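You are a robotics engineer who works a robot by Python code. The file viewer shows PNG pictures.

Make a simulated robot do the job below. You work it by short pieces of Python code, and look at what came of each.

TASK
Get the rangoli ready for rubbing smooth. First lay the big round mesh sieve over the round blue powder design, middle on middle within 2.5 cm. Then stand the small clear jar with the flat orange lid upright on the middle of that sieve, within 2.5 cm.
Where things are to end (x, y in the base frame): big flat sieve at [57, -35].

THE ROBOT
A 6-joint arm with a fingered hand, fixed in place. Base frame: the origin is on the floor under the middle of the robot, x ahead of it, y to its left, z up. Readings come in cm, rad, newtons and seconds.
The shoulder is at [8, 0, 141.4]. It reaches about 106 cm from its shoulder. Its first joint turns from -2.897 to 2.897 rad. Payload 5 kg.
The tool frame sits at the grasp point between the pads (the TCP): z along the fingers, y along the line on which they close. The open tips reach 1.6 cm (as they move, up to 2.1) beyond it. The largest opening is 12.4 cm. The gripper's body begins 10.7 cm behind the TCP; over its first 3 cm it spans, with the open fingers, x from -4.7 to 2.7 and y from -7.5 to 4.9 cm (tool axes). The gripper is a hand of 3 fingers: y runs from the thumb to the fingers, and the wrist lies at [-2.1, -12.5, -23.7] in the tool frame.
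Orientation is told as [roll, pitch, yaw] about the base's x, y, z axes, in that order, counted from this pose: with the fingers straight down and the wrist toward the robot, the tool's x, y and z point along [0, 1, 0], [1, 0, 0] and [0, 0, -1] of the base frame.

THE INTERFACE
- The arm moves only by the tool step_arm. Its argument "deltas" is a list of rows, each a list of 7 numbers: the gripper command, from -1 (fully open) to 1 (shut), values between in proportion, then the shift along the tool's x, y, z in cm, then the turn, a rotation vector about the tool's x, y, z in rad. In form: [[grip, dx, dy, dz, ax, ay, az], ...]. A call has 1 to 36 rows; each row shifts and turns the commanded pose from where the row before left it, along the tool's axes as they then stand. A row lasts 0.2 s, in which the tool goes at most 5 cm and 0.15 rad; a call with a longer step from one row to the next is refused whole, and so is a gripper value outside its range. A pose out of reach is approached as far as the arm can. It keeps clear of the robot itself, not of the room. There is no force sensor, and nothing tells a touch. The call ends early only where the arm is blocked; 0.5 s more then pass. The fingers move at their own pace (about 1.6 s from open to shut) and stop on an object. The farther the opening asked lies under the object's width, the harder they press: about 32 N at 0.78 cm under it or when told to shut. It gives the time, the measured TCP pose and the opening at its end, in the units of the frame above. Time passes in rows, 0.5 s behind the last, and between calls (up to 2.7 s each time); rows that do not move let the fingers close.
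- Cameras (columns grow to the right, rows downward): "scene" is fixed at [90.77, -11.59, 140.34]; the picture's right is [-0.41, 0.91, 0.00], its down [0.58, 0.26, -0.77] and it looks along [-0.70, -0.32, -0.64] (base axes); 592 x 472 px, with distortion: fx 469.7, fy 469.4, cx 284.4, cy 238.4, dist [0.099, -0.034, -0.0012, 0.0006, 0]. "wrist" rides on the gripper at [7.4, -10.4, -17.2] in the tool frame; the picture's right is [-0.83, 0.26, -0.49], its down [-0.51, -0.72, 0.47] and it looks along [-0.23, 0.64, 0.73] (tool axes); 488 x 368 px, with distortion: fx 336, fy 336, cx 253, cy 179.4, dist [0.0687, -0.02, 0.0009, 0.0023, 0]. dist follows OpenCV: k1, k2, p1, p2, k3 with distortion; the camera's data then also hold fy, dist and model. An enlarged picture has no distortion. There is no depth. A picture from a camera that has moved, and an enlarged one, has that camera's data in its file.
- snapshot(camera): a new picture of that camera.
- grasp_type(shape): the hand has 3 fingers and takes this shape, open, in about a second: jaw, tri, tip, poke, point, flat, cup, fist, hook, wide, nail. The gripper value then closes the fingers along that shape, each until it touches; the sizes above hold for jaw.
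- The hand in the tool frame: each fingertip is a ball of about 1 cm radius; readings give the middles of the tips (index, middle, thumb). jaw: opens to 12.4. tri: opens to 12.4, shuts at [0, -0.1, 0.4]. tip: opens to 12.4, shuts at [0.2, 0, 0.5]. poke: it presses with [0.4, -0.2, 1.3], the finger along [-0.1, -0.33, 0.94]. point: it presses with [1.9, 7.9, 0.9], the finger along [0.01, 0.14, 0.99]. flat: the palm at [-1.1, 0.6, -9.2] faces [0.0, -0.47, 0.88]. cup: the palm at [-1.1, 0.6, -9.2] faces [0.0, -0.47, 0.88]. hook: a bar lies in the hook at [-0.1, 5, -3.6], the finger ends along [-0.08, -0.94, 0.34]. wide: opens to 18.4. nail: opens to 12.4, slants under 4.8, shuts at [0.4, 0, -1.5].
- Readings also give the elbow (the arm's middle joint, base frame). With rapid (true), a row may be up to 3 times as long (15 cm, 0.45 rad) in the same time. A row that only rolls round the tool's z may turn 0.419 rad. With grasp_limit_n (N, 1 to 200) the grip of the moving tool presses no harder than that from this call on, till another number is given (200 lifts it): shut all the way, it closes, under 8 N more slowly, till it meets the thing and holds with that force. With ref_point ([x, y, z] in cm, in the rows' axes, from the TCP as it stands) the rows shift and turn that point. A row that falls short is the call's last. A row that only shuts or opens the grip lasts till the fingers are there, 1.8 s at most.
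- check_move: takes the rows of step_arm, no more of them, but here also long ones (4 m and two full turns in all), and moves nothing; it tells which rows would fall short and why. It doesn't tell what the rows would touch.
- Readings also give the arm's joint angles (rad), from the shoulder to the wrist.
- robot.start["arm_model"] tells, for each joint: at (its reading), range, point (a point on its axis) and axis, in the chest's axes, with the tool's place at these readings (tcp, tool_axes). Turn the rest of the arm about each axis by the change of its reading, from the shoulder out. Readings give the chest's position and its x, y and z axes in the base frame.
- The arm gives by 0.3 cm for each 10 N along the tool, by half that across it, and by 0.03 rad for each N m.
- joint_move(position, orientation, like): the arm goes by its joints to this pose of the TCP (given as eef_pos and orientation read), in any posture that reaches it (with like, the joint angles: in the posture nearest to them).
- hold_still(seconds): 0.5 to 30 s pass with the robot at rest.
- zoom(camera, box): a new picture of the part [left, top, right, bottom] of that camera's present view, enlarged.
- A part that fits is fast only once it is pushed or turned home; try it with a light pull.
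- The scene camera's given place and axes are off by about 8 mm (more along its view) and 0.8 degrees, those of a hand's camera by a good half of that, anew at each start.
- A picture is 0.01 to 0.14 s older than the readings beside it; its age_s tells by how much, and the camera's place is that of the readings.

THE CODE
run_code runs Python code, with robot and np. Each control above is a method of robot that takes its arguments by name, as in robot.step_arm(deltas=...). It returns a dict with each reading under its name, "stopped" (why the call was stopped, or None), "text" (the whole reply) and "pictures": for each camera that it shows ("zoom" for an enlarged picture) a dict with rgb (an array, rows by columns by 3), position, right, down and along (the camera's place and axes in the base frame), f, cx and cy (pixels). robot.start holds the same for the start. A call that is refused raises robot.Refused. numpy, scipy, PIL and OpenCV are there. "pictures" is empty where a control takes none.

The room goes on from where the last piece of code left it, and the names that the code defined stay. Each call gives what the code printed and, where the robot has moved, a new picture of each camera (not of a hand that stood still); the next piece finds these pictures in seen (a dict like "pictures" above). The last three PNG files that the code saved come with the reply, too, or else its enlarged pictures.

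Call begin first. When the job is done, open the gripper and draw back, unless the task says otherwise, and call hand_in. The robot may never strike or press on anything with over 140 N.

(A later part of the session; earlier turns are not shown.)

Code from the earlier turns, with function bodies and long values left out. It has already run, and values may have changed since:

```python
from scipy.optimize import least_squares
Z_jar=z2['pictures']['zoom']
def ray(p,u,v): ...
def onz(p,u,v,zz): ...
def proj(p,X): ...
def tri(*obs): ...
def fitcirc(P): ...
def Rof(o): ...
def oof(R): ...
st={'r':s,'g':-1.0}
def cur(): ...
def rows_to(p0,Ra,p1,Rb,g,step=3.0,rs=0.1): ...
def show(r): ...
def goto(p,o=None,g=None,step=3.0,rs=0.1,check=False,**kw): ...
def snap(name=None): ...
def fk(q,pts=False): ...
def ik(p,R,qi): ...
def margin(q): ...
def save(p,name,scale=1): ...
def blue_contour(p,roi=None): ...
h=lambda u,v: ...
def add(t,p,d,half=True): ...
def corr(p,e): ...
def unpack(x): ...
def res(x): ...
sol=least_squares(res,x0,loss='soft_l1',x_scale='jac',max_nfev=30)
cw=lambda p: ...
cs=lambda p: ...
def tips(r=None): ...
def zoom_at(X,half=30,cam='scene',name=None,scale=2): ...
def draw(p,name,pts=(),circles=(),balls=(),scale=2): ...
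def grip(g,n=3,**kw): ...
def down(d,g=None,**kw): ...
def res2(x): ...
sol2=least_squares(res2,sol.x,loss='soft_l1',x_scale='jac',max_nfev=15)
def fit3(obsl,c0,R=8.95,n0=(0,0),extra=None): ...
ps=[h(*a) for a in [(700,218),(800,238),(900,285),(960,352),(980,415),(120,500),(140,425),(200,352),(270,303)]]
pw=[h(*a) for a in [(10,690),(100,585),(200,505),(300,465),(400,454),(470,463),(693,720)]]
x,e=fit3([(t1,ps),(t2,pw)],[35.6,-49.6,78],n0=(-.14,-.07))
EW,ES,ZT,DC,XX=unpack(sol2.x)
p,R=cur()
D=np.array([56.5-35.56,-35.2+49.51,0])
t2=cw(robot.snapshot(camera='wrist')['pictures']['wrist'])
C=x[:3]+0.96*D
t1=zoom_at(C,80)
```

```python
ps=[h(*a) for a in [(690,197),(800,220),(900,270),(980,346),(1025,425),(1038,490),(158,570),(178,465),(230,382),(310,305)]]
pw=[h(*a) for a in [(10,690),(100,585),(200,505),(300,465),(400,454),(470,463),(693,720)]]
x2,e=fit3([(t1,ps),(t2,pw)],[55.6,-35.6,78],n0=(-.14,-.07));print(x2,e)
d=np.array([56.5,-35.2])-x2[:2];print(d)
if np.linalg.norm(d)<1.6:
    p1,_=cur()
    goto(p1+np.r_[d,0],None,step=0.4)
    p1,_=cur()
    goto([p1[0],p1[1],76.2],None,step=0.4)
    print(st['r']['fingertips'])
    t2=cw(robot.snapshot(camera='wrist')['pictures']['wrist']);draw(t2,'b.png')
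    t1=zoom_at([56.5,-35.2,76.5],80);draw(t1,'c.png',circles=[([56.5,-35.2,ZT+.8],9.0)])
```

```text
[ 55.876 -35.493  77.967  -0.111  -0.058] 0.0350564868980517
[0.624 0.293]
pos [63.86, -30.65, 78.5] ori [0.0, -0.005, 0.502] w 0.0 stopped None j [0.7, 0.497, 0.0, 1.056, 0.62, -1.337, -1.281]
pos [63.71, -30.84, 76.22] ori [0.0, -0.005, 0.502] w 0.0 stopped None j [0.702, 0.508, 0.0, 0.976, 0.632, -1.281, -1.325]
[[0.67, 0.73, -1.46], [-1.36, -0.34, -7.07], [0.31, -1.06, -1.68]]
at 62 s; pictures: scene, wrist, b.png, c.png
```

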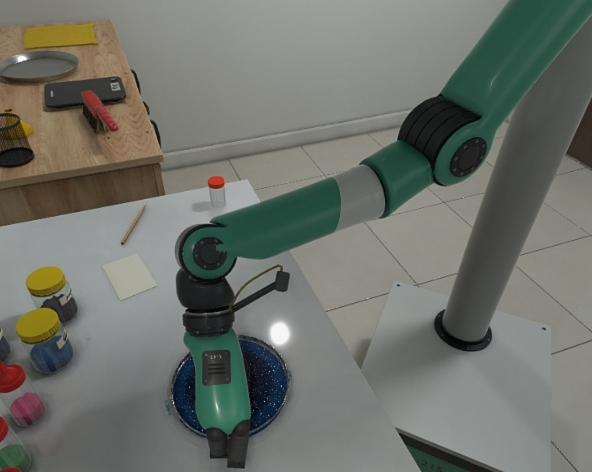

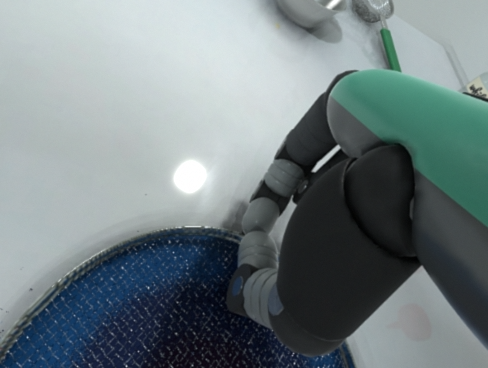

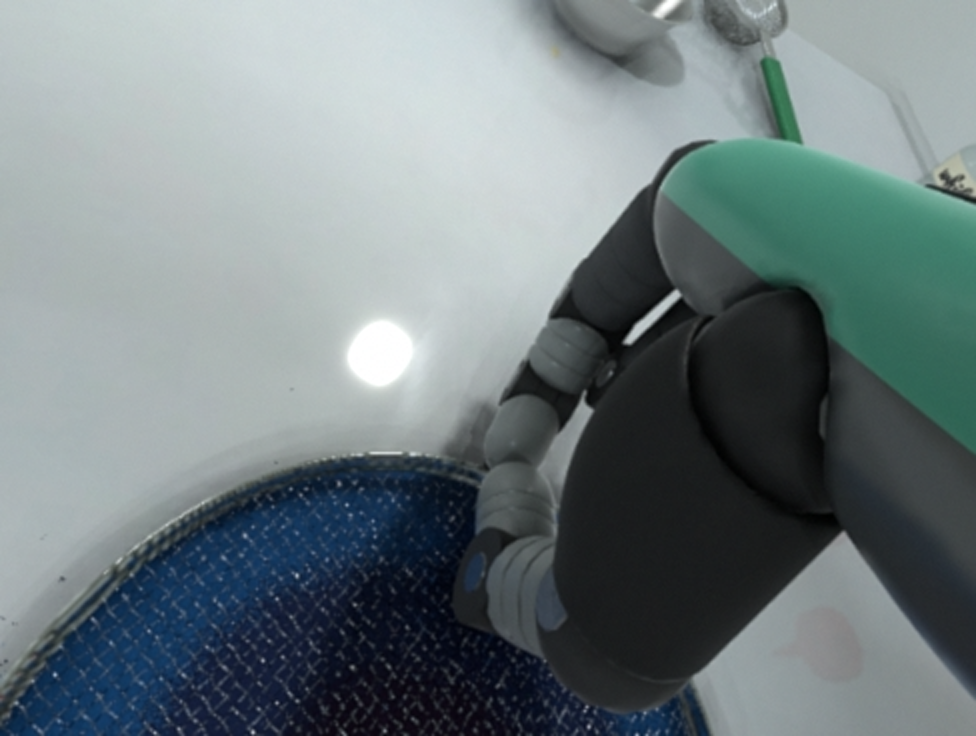

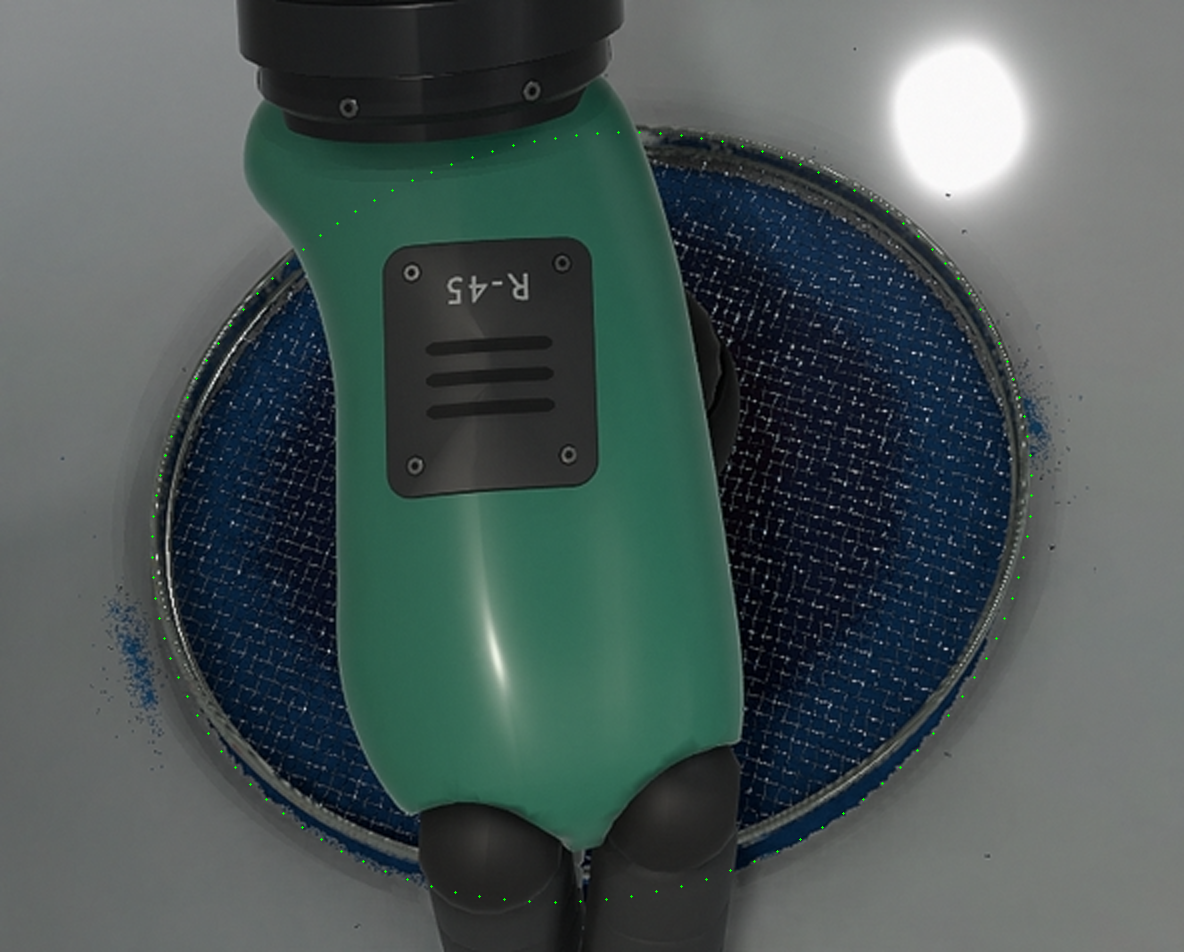

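```python
p1,_=cur()
goto([p1[0]+0.2,p1[1]+0.12,75.65],None,step=0.25)
print(st['r']['fingertips'])
grip(0.72,n=4)
down(-0.6);down(-3)
t2=cw(robot.snapshot(camera='wrist')['pictures']['wrist']);draw(t2,'b.png')
t1=zoom_at([56.5,-35.2,76.5],80);draw(t1,'c.png',circles=[([56.5,-35.2,ZT+.8],9.0)])
```

```text
pos [64.15, -30.64, 75.71] ori [0.0, -0.005, 0.502] w 0.0 stopped None j [0.698, 0.517, 0.0, 0.948, 0.634, -1.264, -1.333]
[[0.66, 0.71, -1.3], [-1.36, -0.34, -7.07], [0.31, -1.06, -1.68]]
g 0.72 w 1.93 [[0.56, 1.95, -1.43], [-1.33, -0.48, -5.68], [0.33, -2.01, -1.66]] [63.96, -30.7, 75.62] [0.0, -0.005, 0.502] None
dz 0.59 [63.98, -30.73, 76.21] [0.0, -0.005, 0.502] 1.93 [[0.56, 1.95, -1.43], [-1.33, -0.48, -5.68], [0.33, -2.01, -1.66]] None
dz 3.01 [64.17, -30.83, 79.22] [0.0, -0.005, 0.502] 1.93 [[0.56, 1.95, -1.43], [-1.33, -0.48, -5.68], [0.33, -2.01, -1.66]] None
at 67 s; pictures: scene, wrist, b.png, c.png
```

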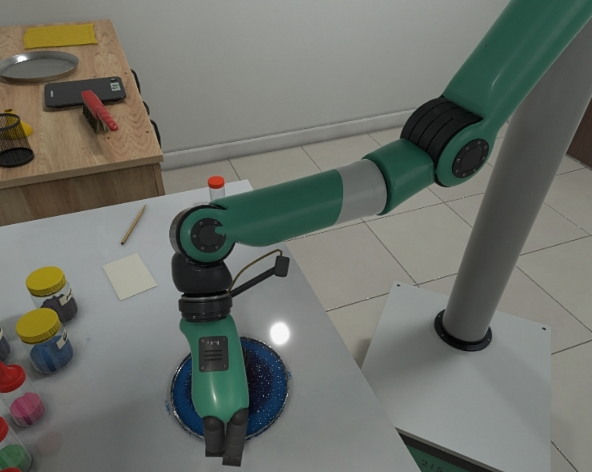

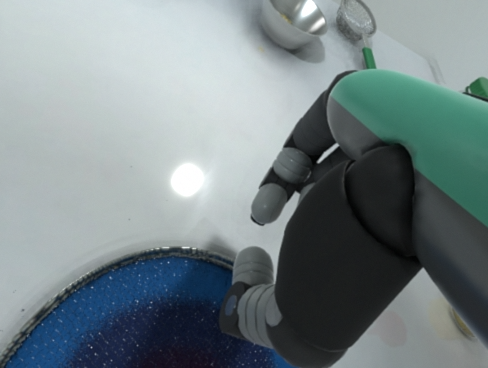

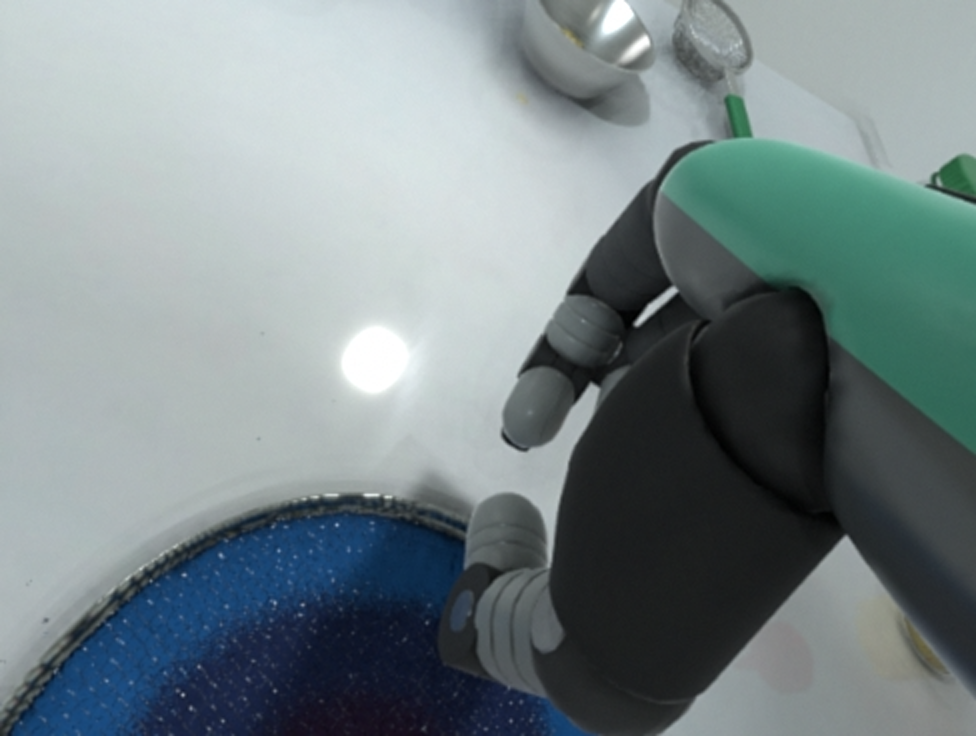

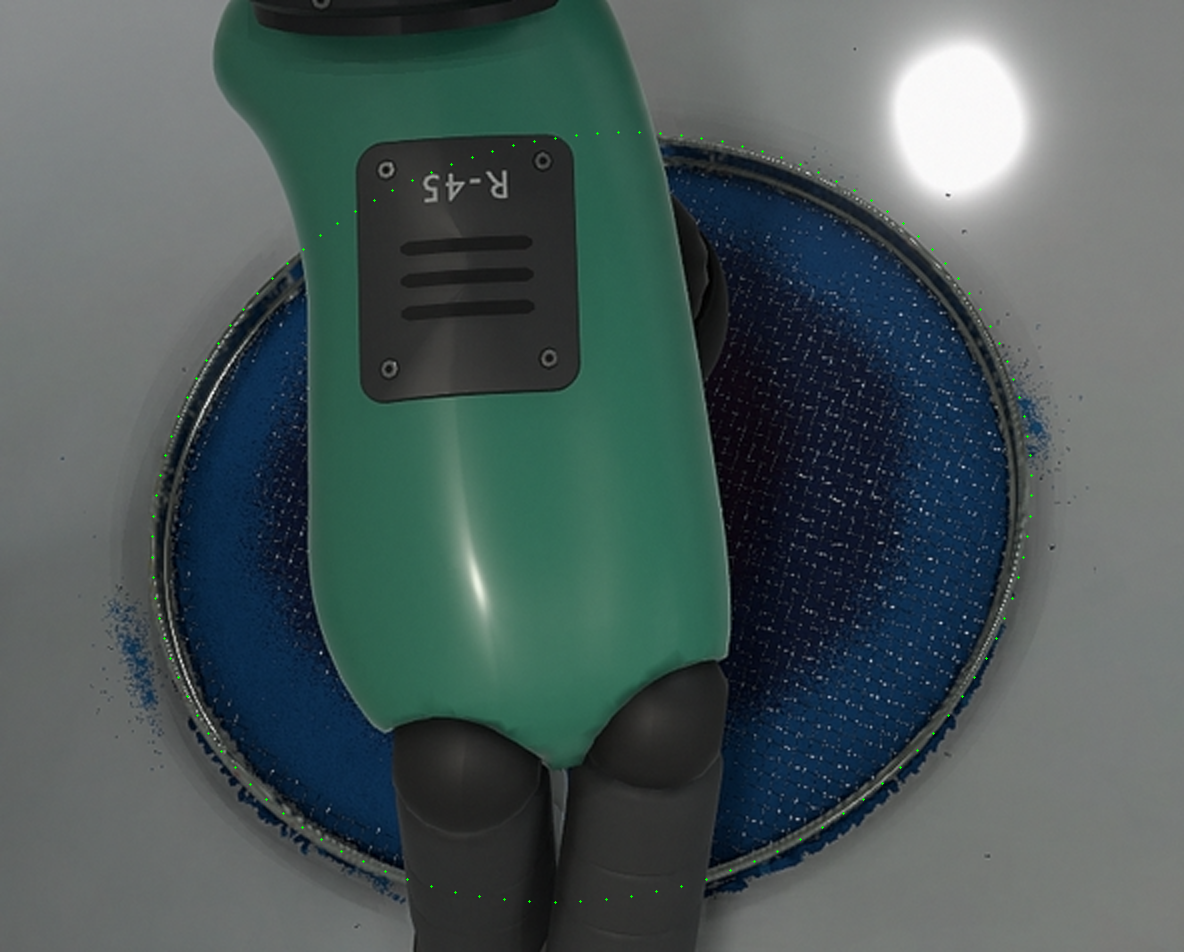

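```python
goto([62,-32,90],[0,0,0.3],step=2.5)
goto([42,-44,92],[0,0,-0.3],step=3)
t2=zoom_at([56.5,-35.2,76.5],110,cam='wrist');draw(t2,'b.png')
t1=zoom_at([56.5,-35.2,76.5],80);draw(t1,'c.png')
```

```text
pos [61.82, -32.19, 90.01] ori [0.004, 0.003, 0.303] w 1.93 stopped None j [0.726, 0.436, 0.0, 1.471, 0.541, -1.546, -0.939]
pos [42.06, -43.72, 92.19] ori [0.0, -0.003, -0.302] w 1.93 stopped None j [1.1, 0.222, 0.0, 1.848, 0.447, -1.581, -0.679]
at 71 s; pictures: scene, wrist, b.png, c.png
```

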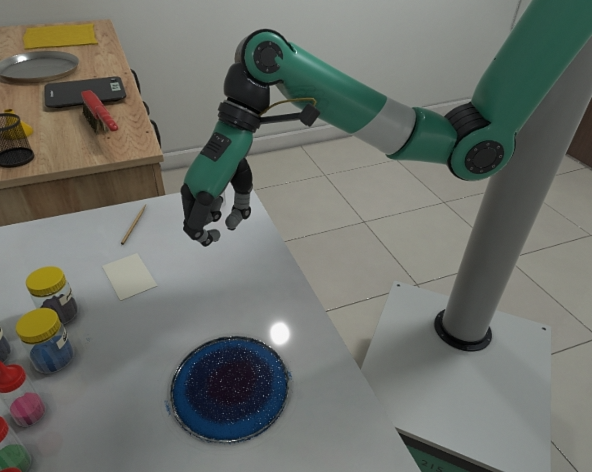

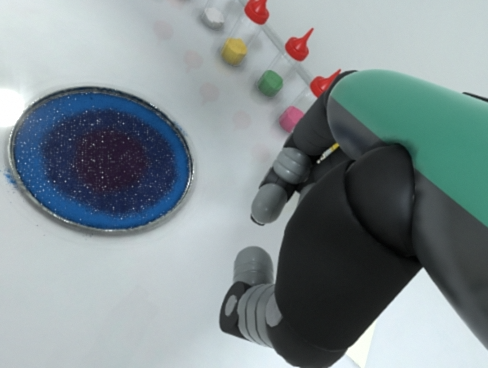

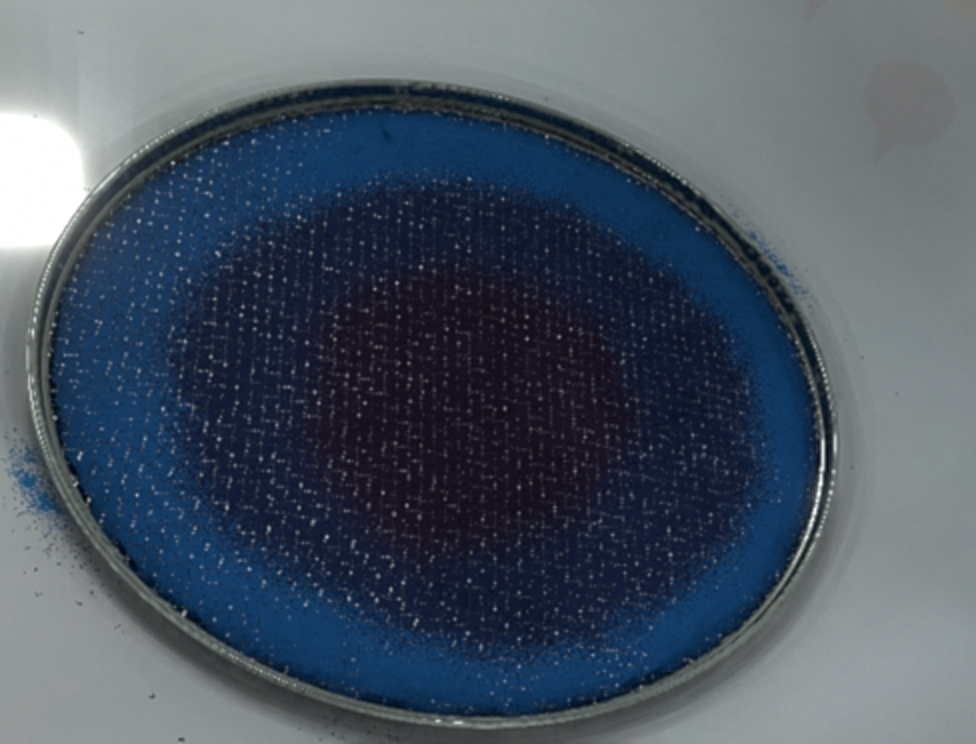

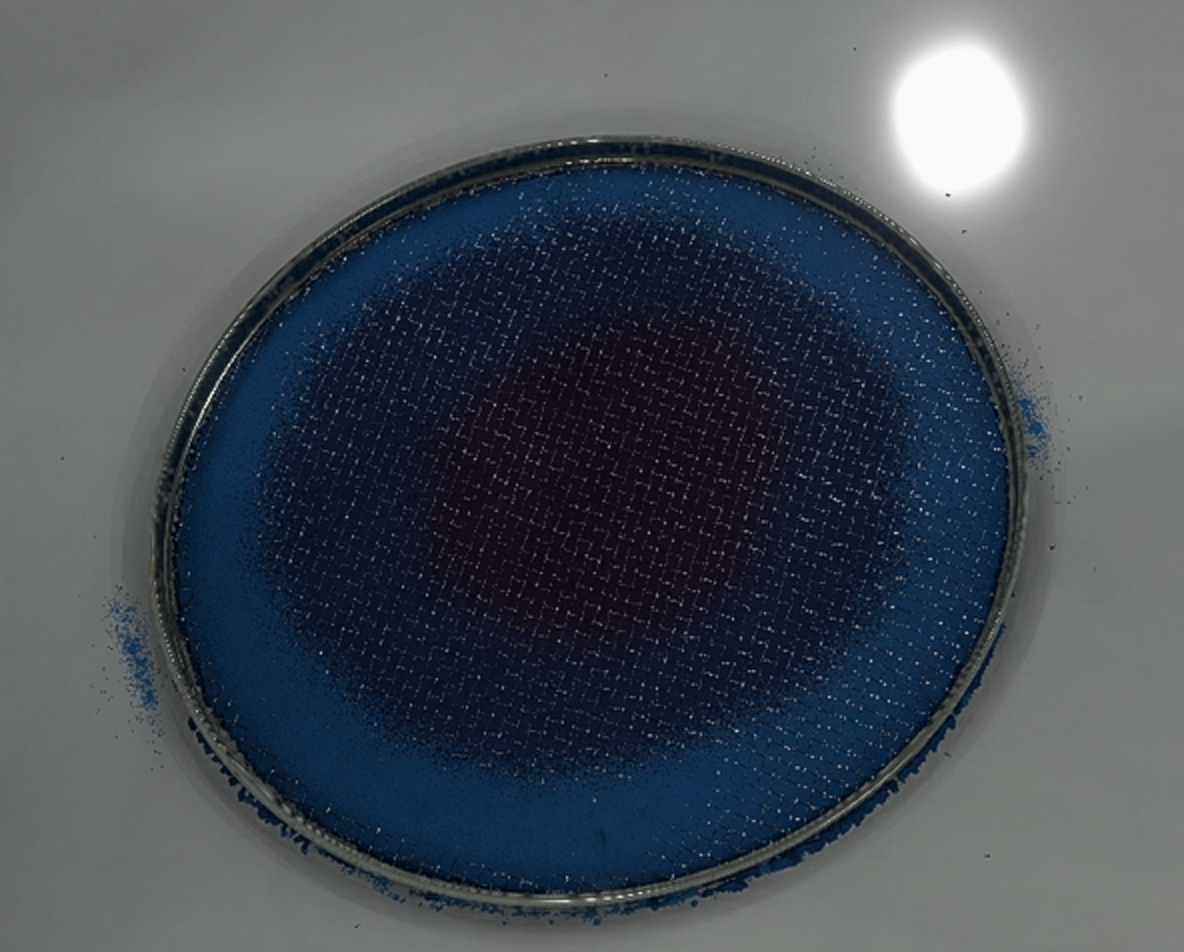

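```python
ps=[h(*a) for a in [(620,135),(750,151),(880,210),(970,305),(1022,420),(152,560),(178,420),(250,300),(350,212),(480,156)]]
pw=[h(*a) for a in [(27,360),(45,265),(110,172),(240,102),(400,79),(560,110),(700,190),(800,305),(838,440)]]
x3,e=fit3([(t1,ps),(t2,pw)],[56.5,-35.2,76.7]);print('sieve',x3,e)
J=cs(Z_jar)
print('lid',fitcirc([onz(J,u,v,82.5) for u,v in [(233,157),(260,126),(300,119),(340,128),(357,150),(330,177),(290,183),(250,177)]]))
print('base',fitcirc([onz(J,u,v,ZT) for u,v in [(257,328),(280,302),(320,294),(355,303),(368,322),(345,350),(305,357),(270,347)]]))
r=robot.grasp_type(shape='jaw');st['r']=r;st['g']=-1
grip(-0.2)
JC=np.array([15.83,-61.08]);YJ=-1.0
u=np.array([np.cos(YJ),np.sin(YJ)]);tx=np.array([-u[1],u[0]])
GJ=JC+0.35*tx
goto([*GJ,91],[0,0,YJ],step=3)
goto([*GJ,86.5],[0,0,YJ],step=1.5)
T=tips();print(T)
t1=zoom_at([*JC,82],45);draw(t1,'a.png',balls=T,circles=[([*JC,82.5],1.9)])
t2=zoom_at([*JC,82],90,cam='wrist');draw(t2,'b.png',balls=T,circles=[([*JC,82.5],1.9)])
```

```text
sieve [ 56.521 -35.197  76.612   0.011   0.017] 0.03534706714063066
lid (array([ 15.8 , -61.13]), np.float64(1.82), np.float64(0.042))
base (array([ 15.65, -61.23]), np.float64(1.71), np.float64(0.02))
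g -0.2 w 7.31 [[0.75, 4.59, 0.5], [-1.52, 4.76, 0.49], [0.03, -4.74, 0.26]] [42.11, -43.7, 92.19] [-0.002, 0.0, -0.3] None
pos [16.12, -60.79, 90.92] ori [0.0, 0.002, -0.999] w 7.31 stopped None j [1.58, 0.307, 0.0, 1.691, 0.34, -1.447, -0.527]
pos [16.1, -60.83, 86.38] ori [0.0, -0.005, -1.006] w 7.31 stopped None j [1.58, 0.278, 0.0, 1.609, 0.346, -1.333, -0.56]
[[ 19.192 -64.308  85.903]
 [ 17.308 -65.632  85.884]
 [ 13.54  -56.771  86.056]]
at 77 s; pictures: scene, wrist, a.png, b.png
```

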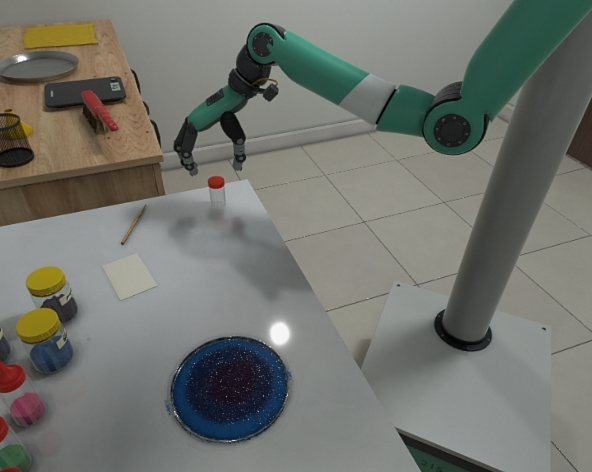

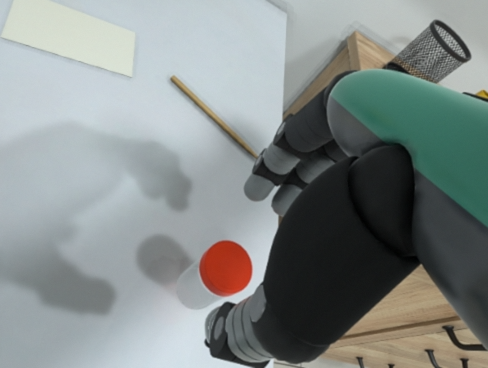

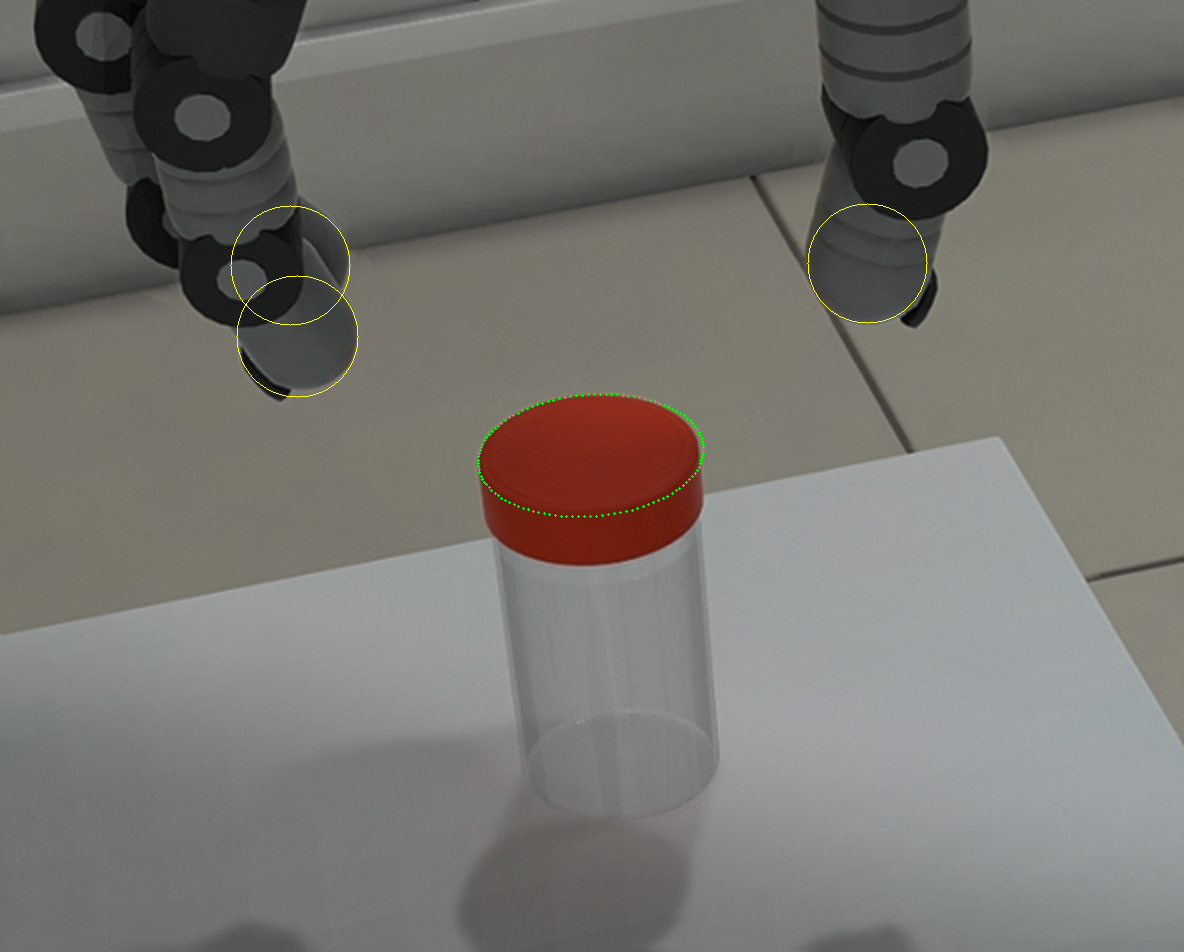

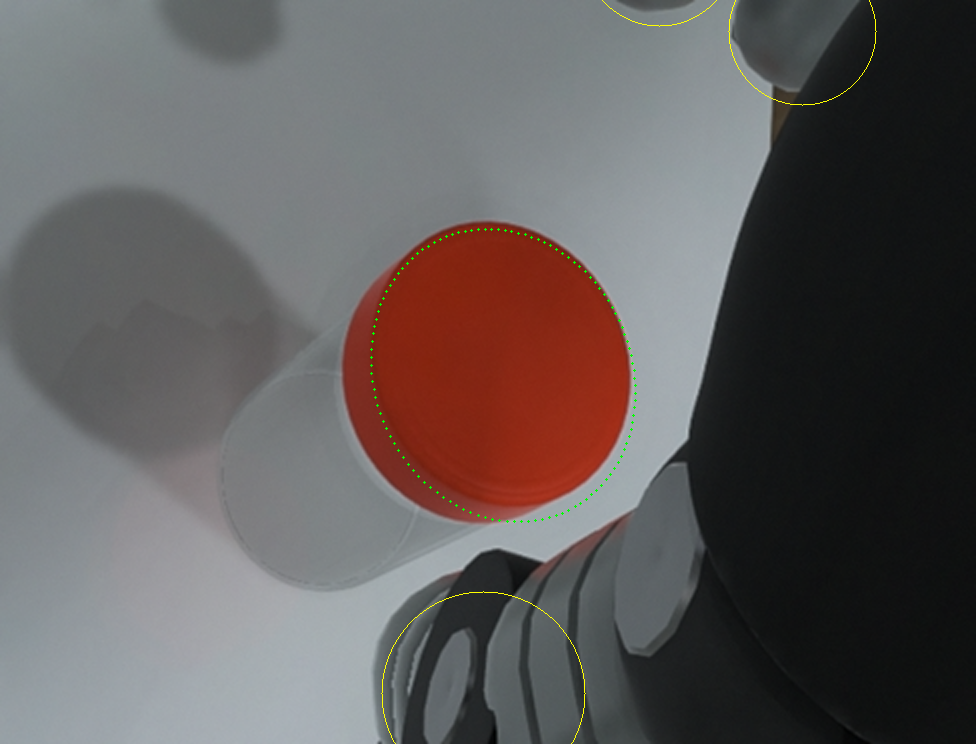

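```python
JC=np.array([15.85,-61.15]);GJ=JC+0.33*tx
goto([*GJ,80.5],[0,0,YJ],step=1.0)
grip(0.25,n=2)
T=tips();print(T)
t2=zoom_at([*JC,80],90,cam='wrist');draw(t2,'a.png',circles=[([*JC,82.5],1.85)])
grip(1.0,n=6,grasp_limit_n=7)
t1=zoom_at([*JC,81],45);draw(t1,'b.png',circles=[([*JC,82.5],1.85),([*JC,ZT],1.7)])
t2=zoom_at([*JC,80],90,cam='wrist');draw(t2,'c.png',circles=[([*JC,82.5],1.85),([*JC,ZT],1.7)])
```

```text
pos [16.09, -61.17, 80.56] ori [0.003, -0.001, -0.997] w 7.31 stopped None j [1.581, 0.267, 0.0, 1.463, 0.368, -1.194, -0.627]
g 0.25 w 4.53 [[0.9, 3.0, 0.47], [-1.53, 3.33, 0.38], [0.02, -3.09, 0.28]] [16.09, -61.17, 80.58] [0.003, -0.001, -0.997] None
[[ 18.476 -63.201  80.116]
 [ 16.614 -64.797  80.199]
 [ 14.43  -58.564  80.297]]
g 1.0 w 2.28 [[0.91, 1.85, 0.53], [-1.59, 1.74, 0.53], [0.03, -2.7, 0.46]] [16.09, -61.17, 80.61] [0.003, -0.001, -0.997] None
at 82 s; pictures: scene, wrist, a.png, b.png, c.png
```

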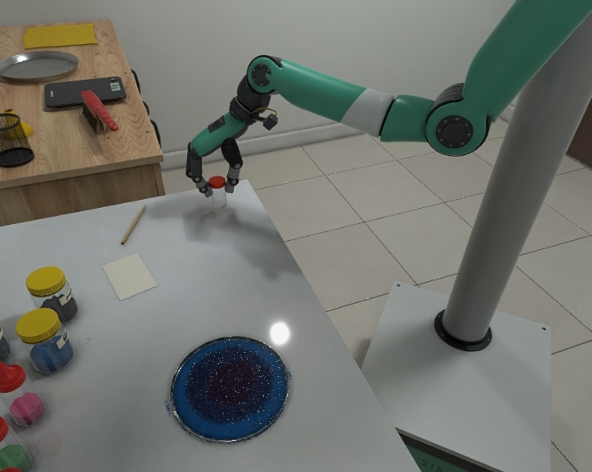

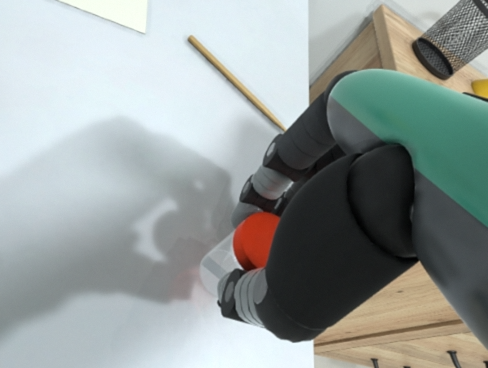

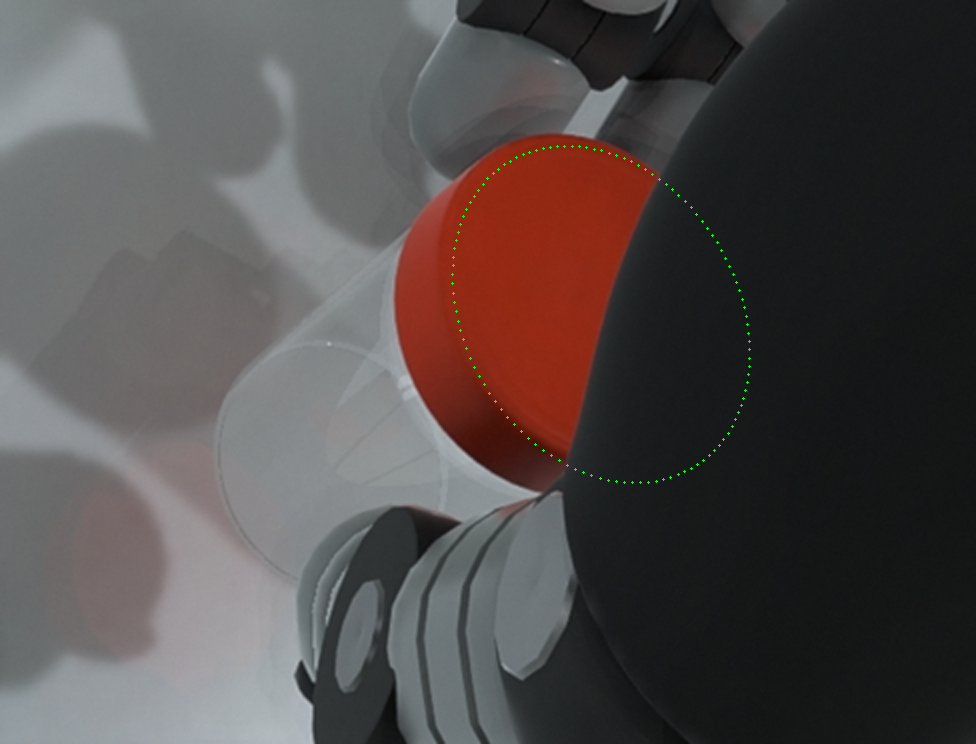

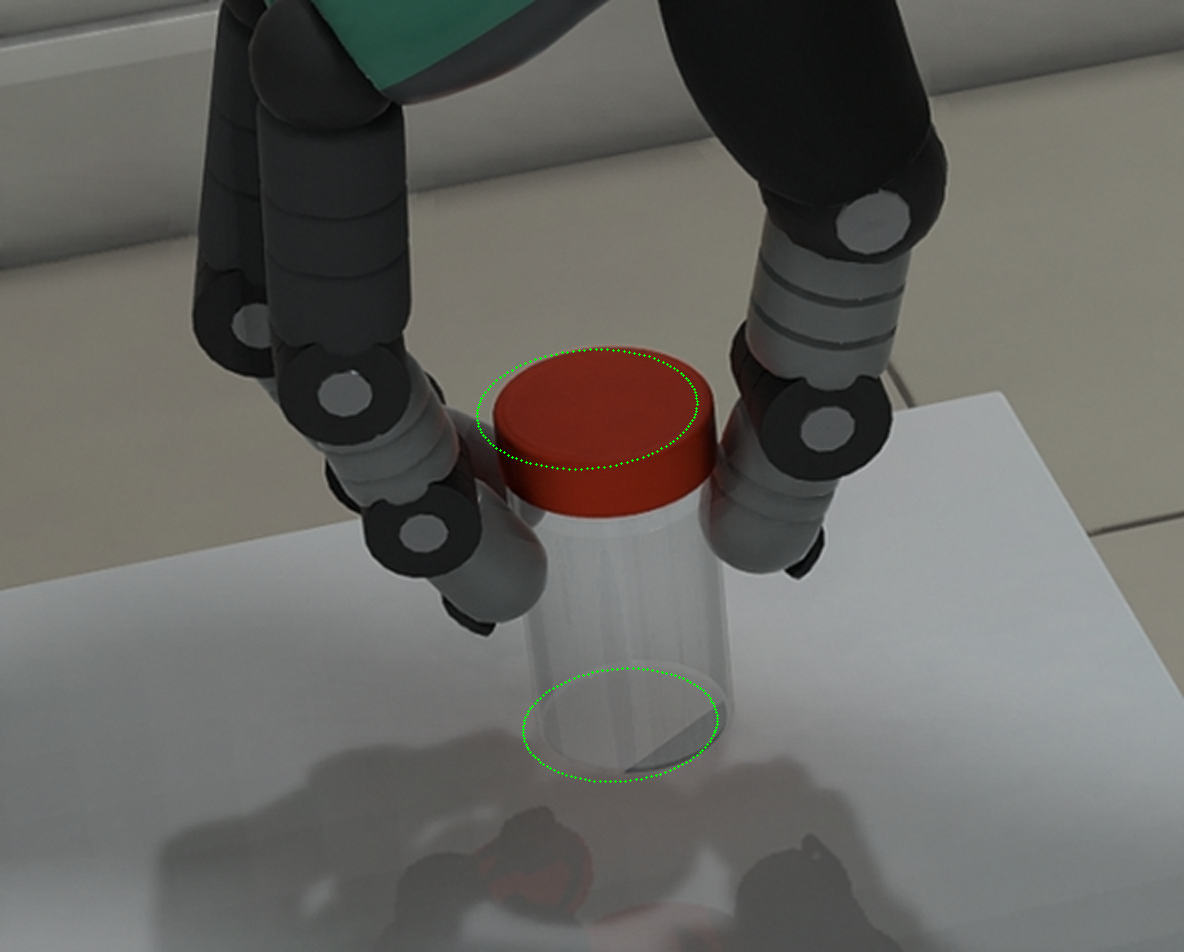

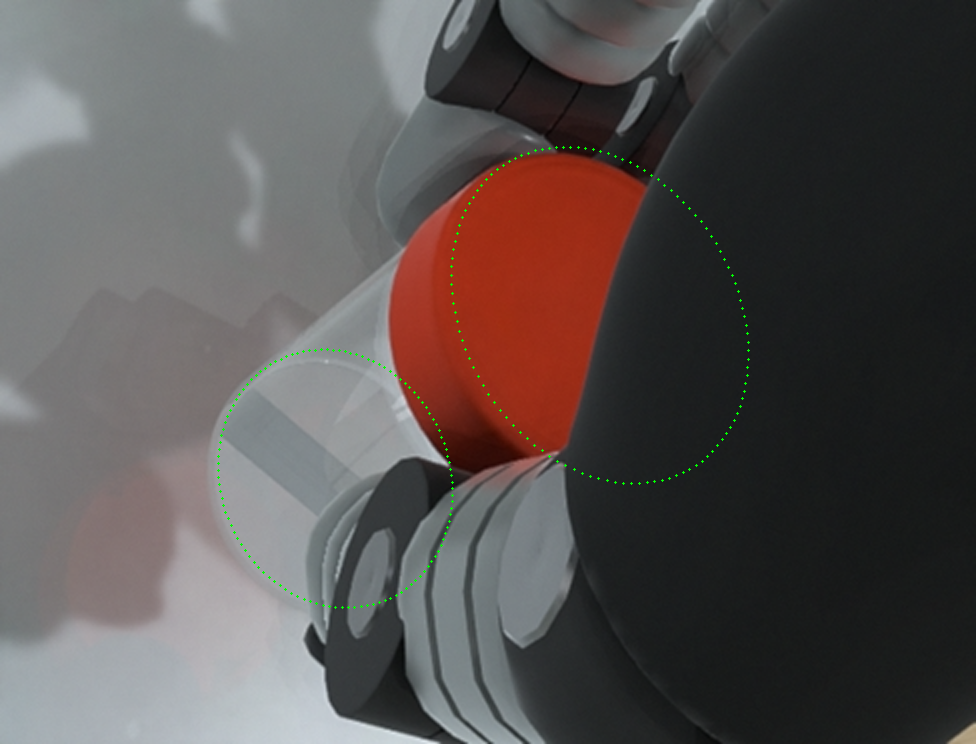

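```python
ZG=st['r']['eef_pos'][2]
down(-1.0)
p1,_=cur();goto([p1[0],p1[1],86.5],None,step=1.0)
print(st['r']['fingertips'])
def jar_now():
    p,R=cur();c=p+R@np.array([-0.25,-0.33,0]);return c+[0,0,82.5-ZG],c+[0,0,ZT-ZG]
top,bot=jar_now()
t1=zoom_at((top+bot)/2,45);draw(t1,'b.png',circles=[(top,1.85),(bot,1.7)])
t2=zoom_at((top+bot)/2,90,cam='wrist');draw(t2,'c.png',circles=[(top,1.85),(bot,1.7)])
```

```text
dz 1.02 [16.15, -60.98, 81.63] [0.003, -0.003, -0.997] 2.24 [[0.91, 1.85, 0.53], [-1.59, 1.74, 0.53], [0.03, -2.7, 0.46]] None
pos [16.08, -61.09, 86.4] ori [0.001, 0.004, -0.999] w 2.24 stopped None j [1.58, 0.288, 0.0, 1.595, 0.346, -1.34, -0.565]
[[0.91, 1.85, 0.53], [-1.59, 1.74, 0.53], [0.03, -2.7, 0.46]]
at 85 s; pictures: scene, wrist, b.png, c.png
```

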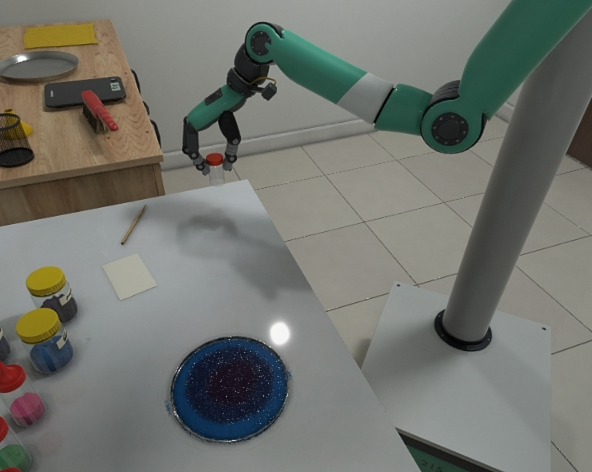

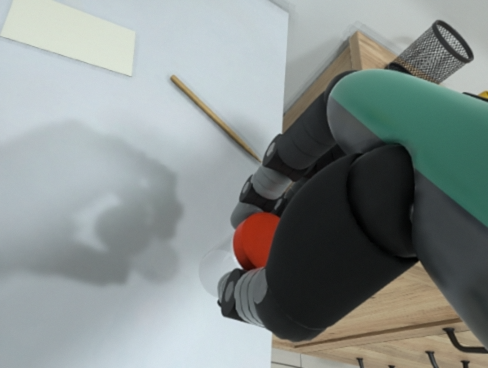

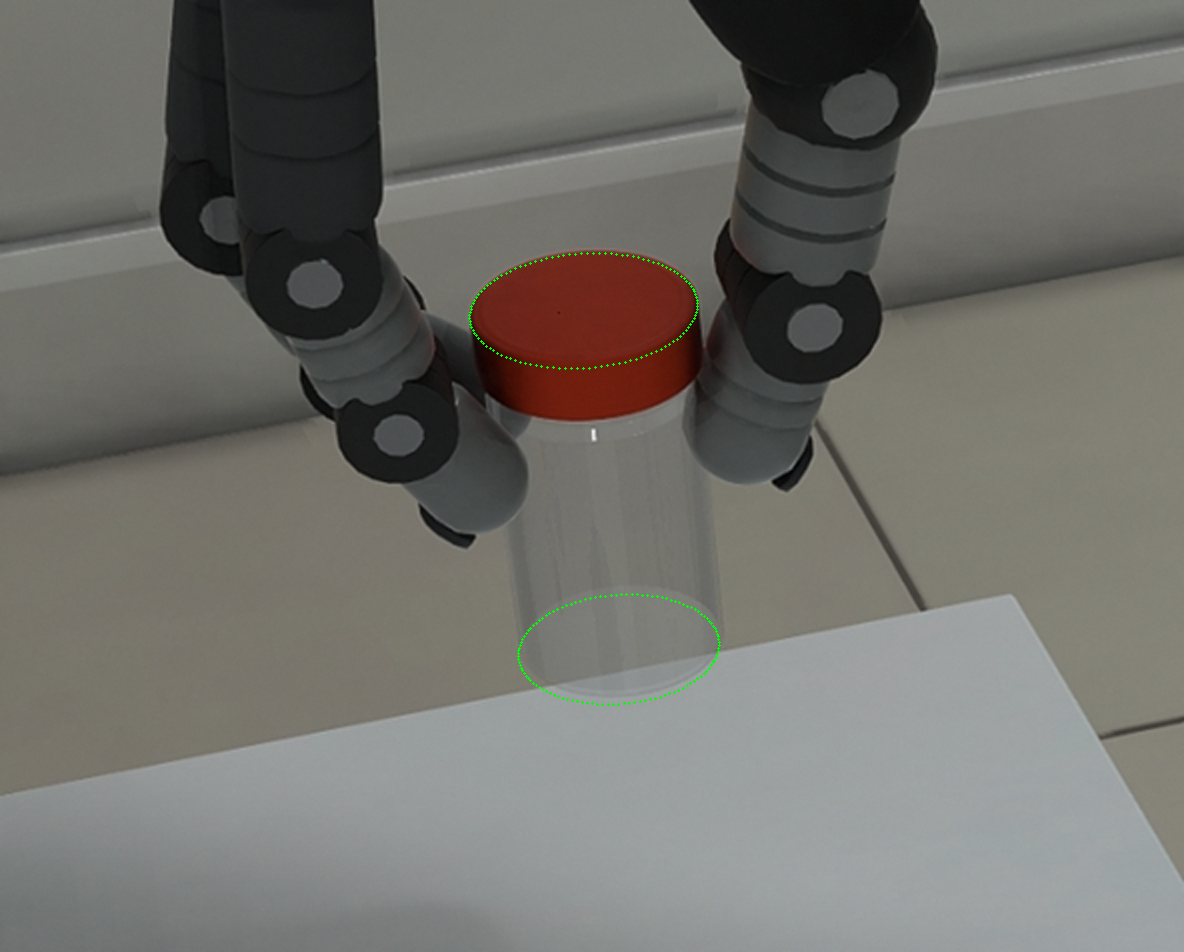

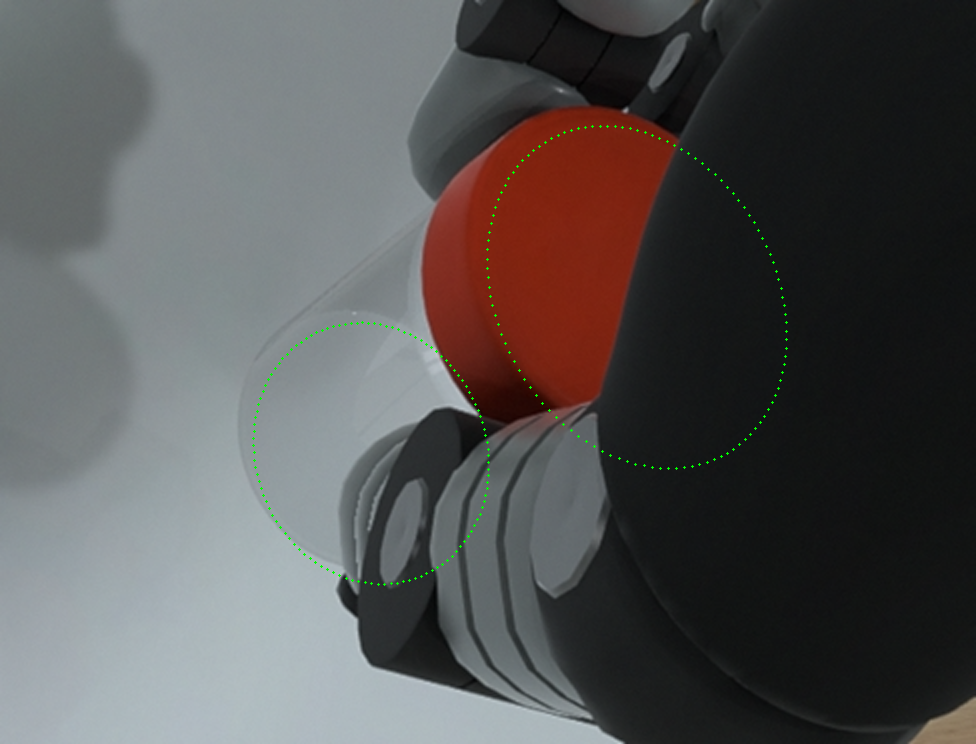

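```python
Rj=Rof([0,0,YJ]);off=(Rj@np.array([-0.22,-0.3,0]))[:2]
TG=np.array([56.52,-35.2])-off
goto([*TG,86.5],[0,0,YJ],step=2.0)
goto([*TG,82.2],[0,0,YJ],step=0.8)
print(st['r']['fingertips'])
top,bot=jar_now();print(top,bot)
t1=zoom_at((top+bot)/2,70);draw(t1,'b.png',circles=[(top,1.85),(bot,1.7)],pts=[[56.52,-35.2,76.05]])
t2=zoom_at((top+bot)/2,90,cam='wrist');draw(t2,'c.png',circles=[(top,1.85),(bot,1.7)],pts=[[56.52,-35.2,76.05]])
```

```text
pos [56.7, -35.29, 86.48] ori [0.006, -0.004, -1.001] w 2.25 stopped None j [0.572, 0.19, 0.0, 1.728, -0.258, -1.319, 0.415]
pos [57.01, -35.4, 82.07] ori [-0.001, -0.004, -0.999] w 2.25 stopped None j [0.569, 0.178, 0.0, 1.627, -0.274, -1.213, 0.447]
[[0.91, 1.85, 0.53], [-1.47, 1.72, 0.53], [-0.05, -2.72, 0.38]]
[ 56.621 -35.258  83.959] [ 56.621 -35.258  77.386]
at 92 s; pictures: scene, wrist, b.png, c.png
```

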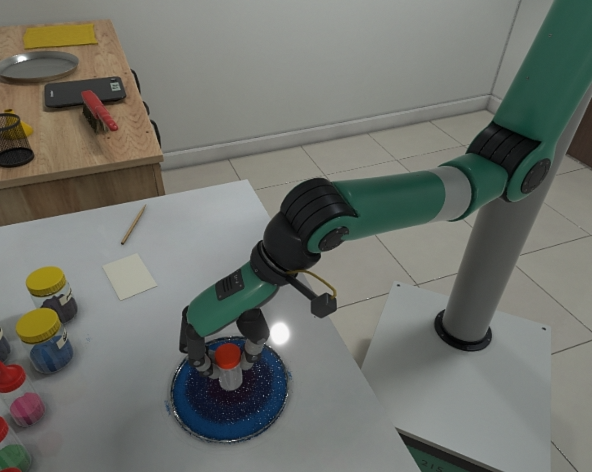

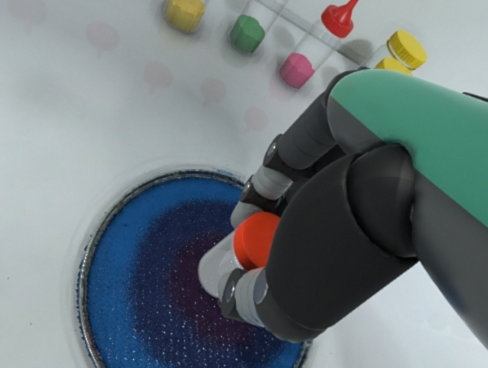

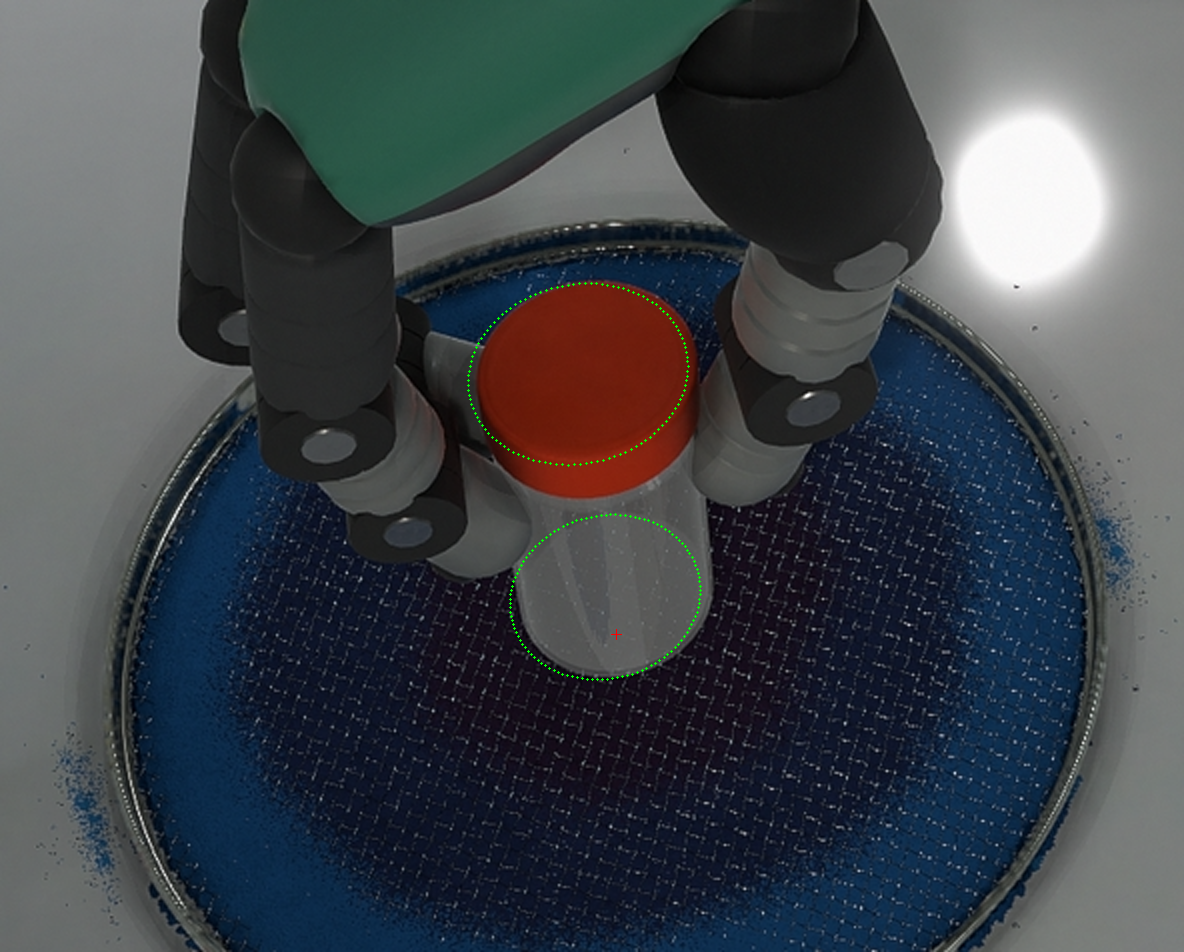

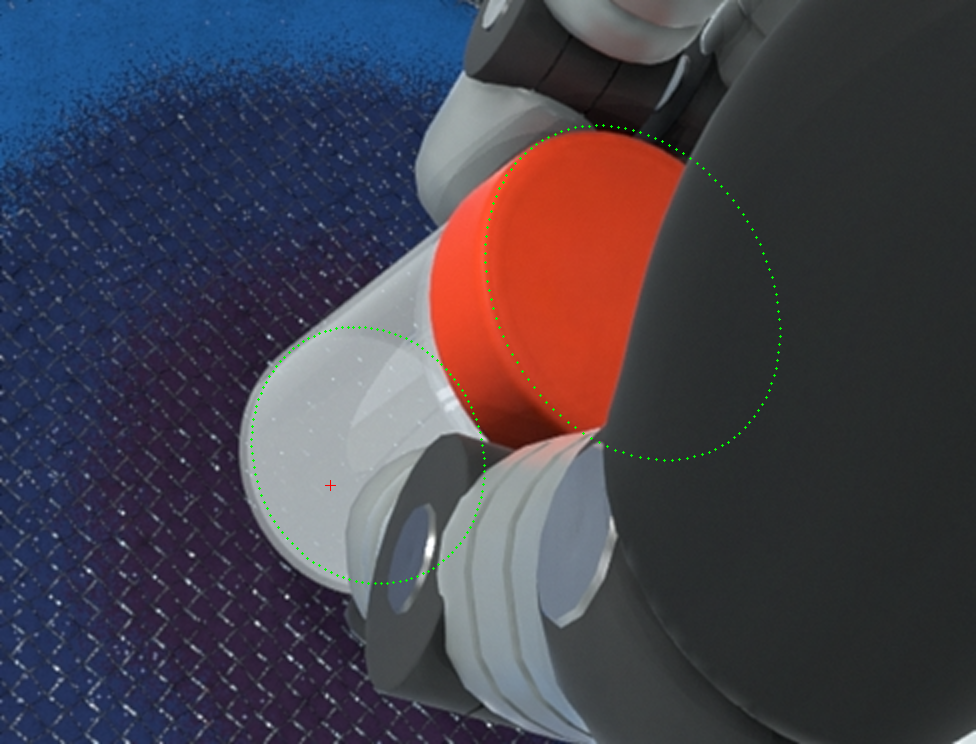

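```python
down(0.9)
f0=np.array(st['r']['fingertips']);cum=0;z0=st['r']['eef_pos'][2]
for i in range(6):
    r=down(0.13);cum+=0.13
    lag=r['eef_pos'][2]-(z0-cum);df=np.abs(np.array(r['fingertips'])-f0).max()
    print('   lag',round(lag,2),'df',round(df,2))
    if (lag>0.15 or df>0.08) and z0-cum<80.95: break
    if z0-cum<80.55: break
top,bot=jar_now();print(top,bot)
t1=zoom_at((top+bot)/2,45);draw(t1,'b.png',circles=[(top,1.85),(bot,1.7)],pts=[[56.52,-35.2,76.05]])
t2=zoom_at((top+bot)/2,90,cam='wrist');draw(t2,'c.png',circles=[(top,1.85),(bot,1.7)],pts=[[56.52,-35.2,76.05]])
```

```text
dz -0.87 [57.05, -35.37, 81.2] [-0.001, -0.004, -0.999] 2.28 [[0.91, 1.85, 0.53], [-1.47, 1.72, 0.53], [0.01, -2.67, 0.39]] None
dz 0.02 [57.09, -35.22, 81.22] [-0.001, -0.004, -0.999] 2.28 [[0.91, 1.85, 0.53], [-1.47, 1.72, 0.53], [0.01, -2.67, 0.39]] None
   lag 0.15 df 0.0
dz -0.18 [57.06, -35.42, 81.04] [-0.001, -0.004, -0.999] 2.28 [[0.91, 1.85, 0.53], [-1.47, 1.72, 0.53], [0.01, -2.67, 0.39]] None
   lag 0.1 df 0.0
dz -0.1 [56.99, -35.36, 80.94] [-0.001, -0.004, -0.999] 2.28 [[0.91, 1.85, 0.53], [-1.47, 1.72, 0.53], [0.01, -2.67, 0.39]] None
   lag 0.13 df 0.0
dz -0.1 [57.05, -35.27, 80.84] [-0.001, -0.004, -0.999] 2.34 [[0.91, 1.85, 0.53], [-1.47, 1.72, 0.53], [0.01, -2.67, 0.39]] None
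   lag 0.16 df 0.0
[ 56.661 -35.128  82.729] [ 56.661 -35.128  76.156]
at 94 s; pictures: scene, wrist, b.png, c.png
```

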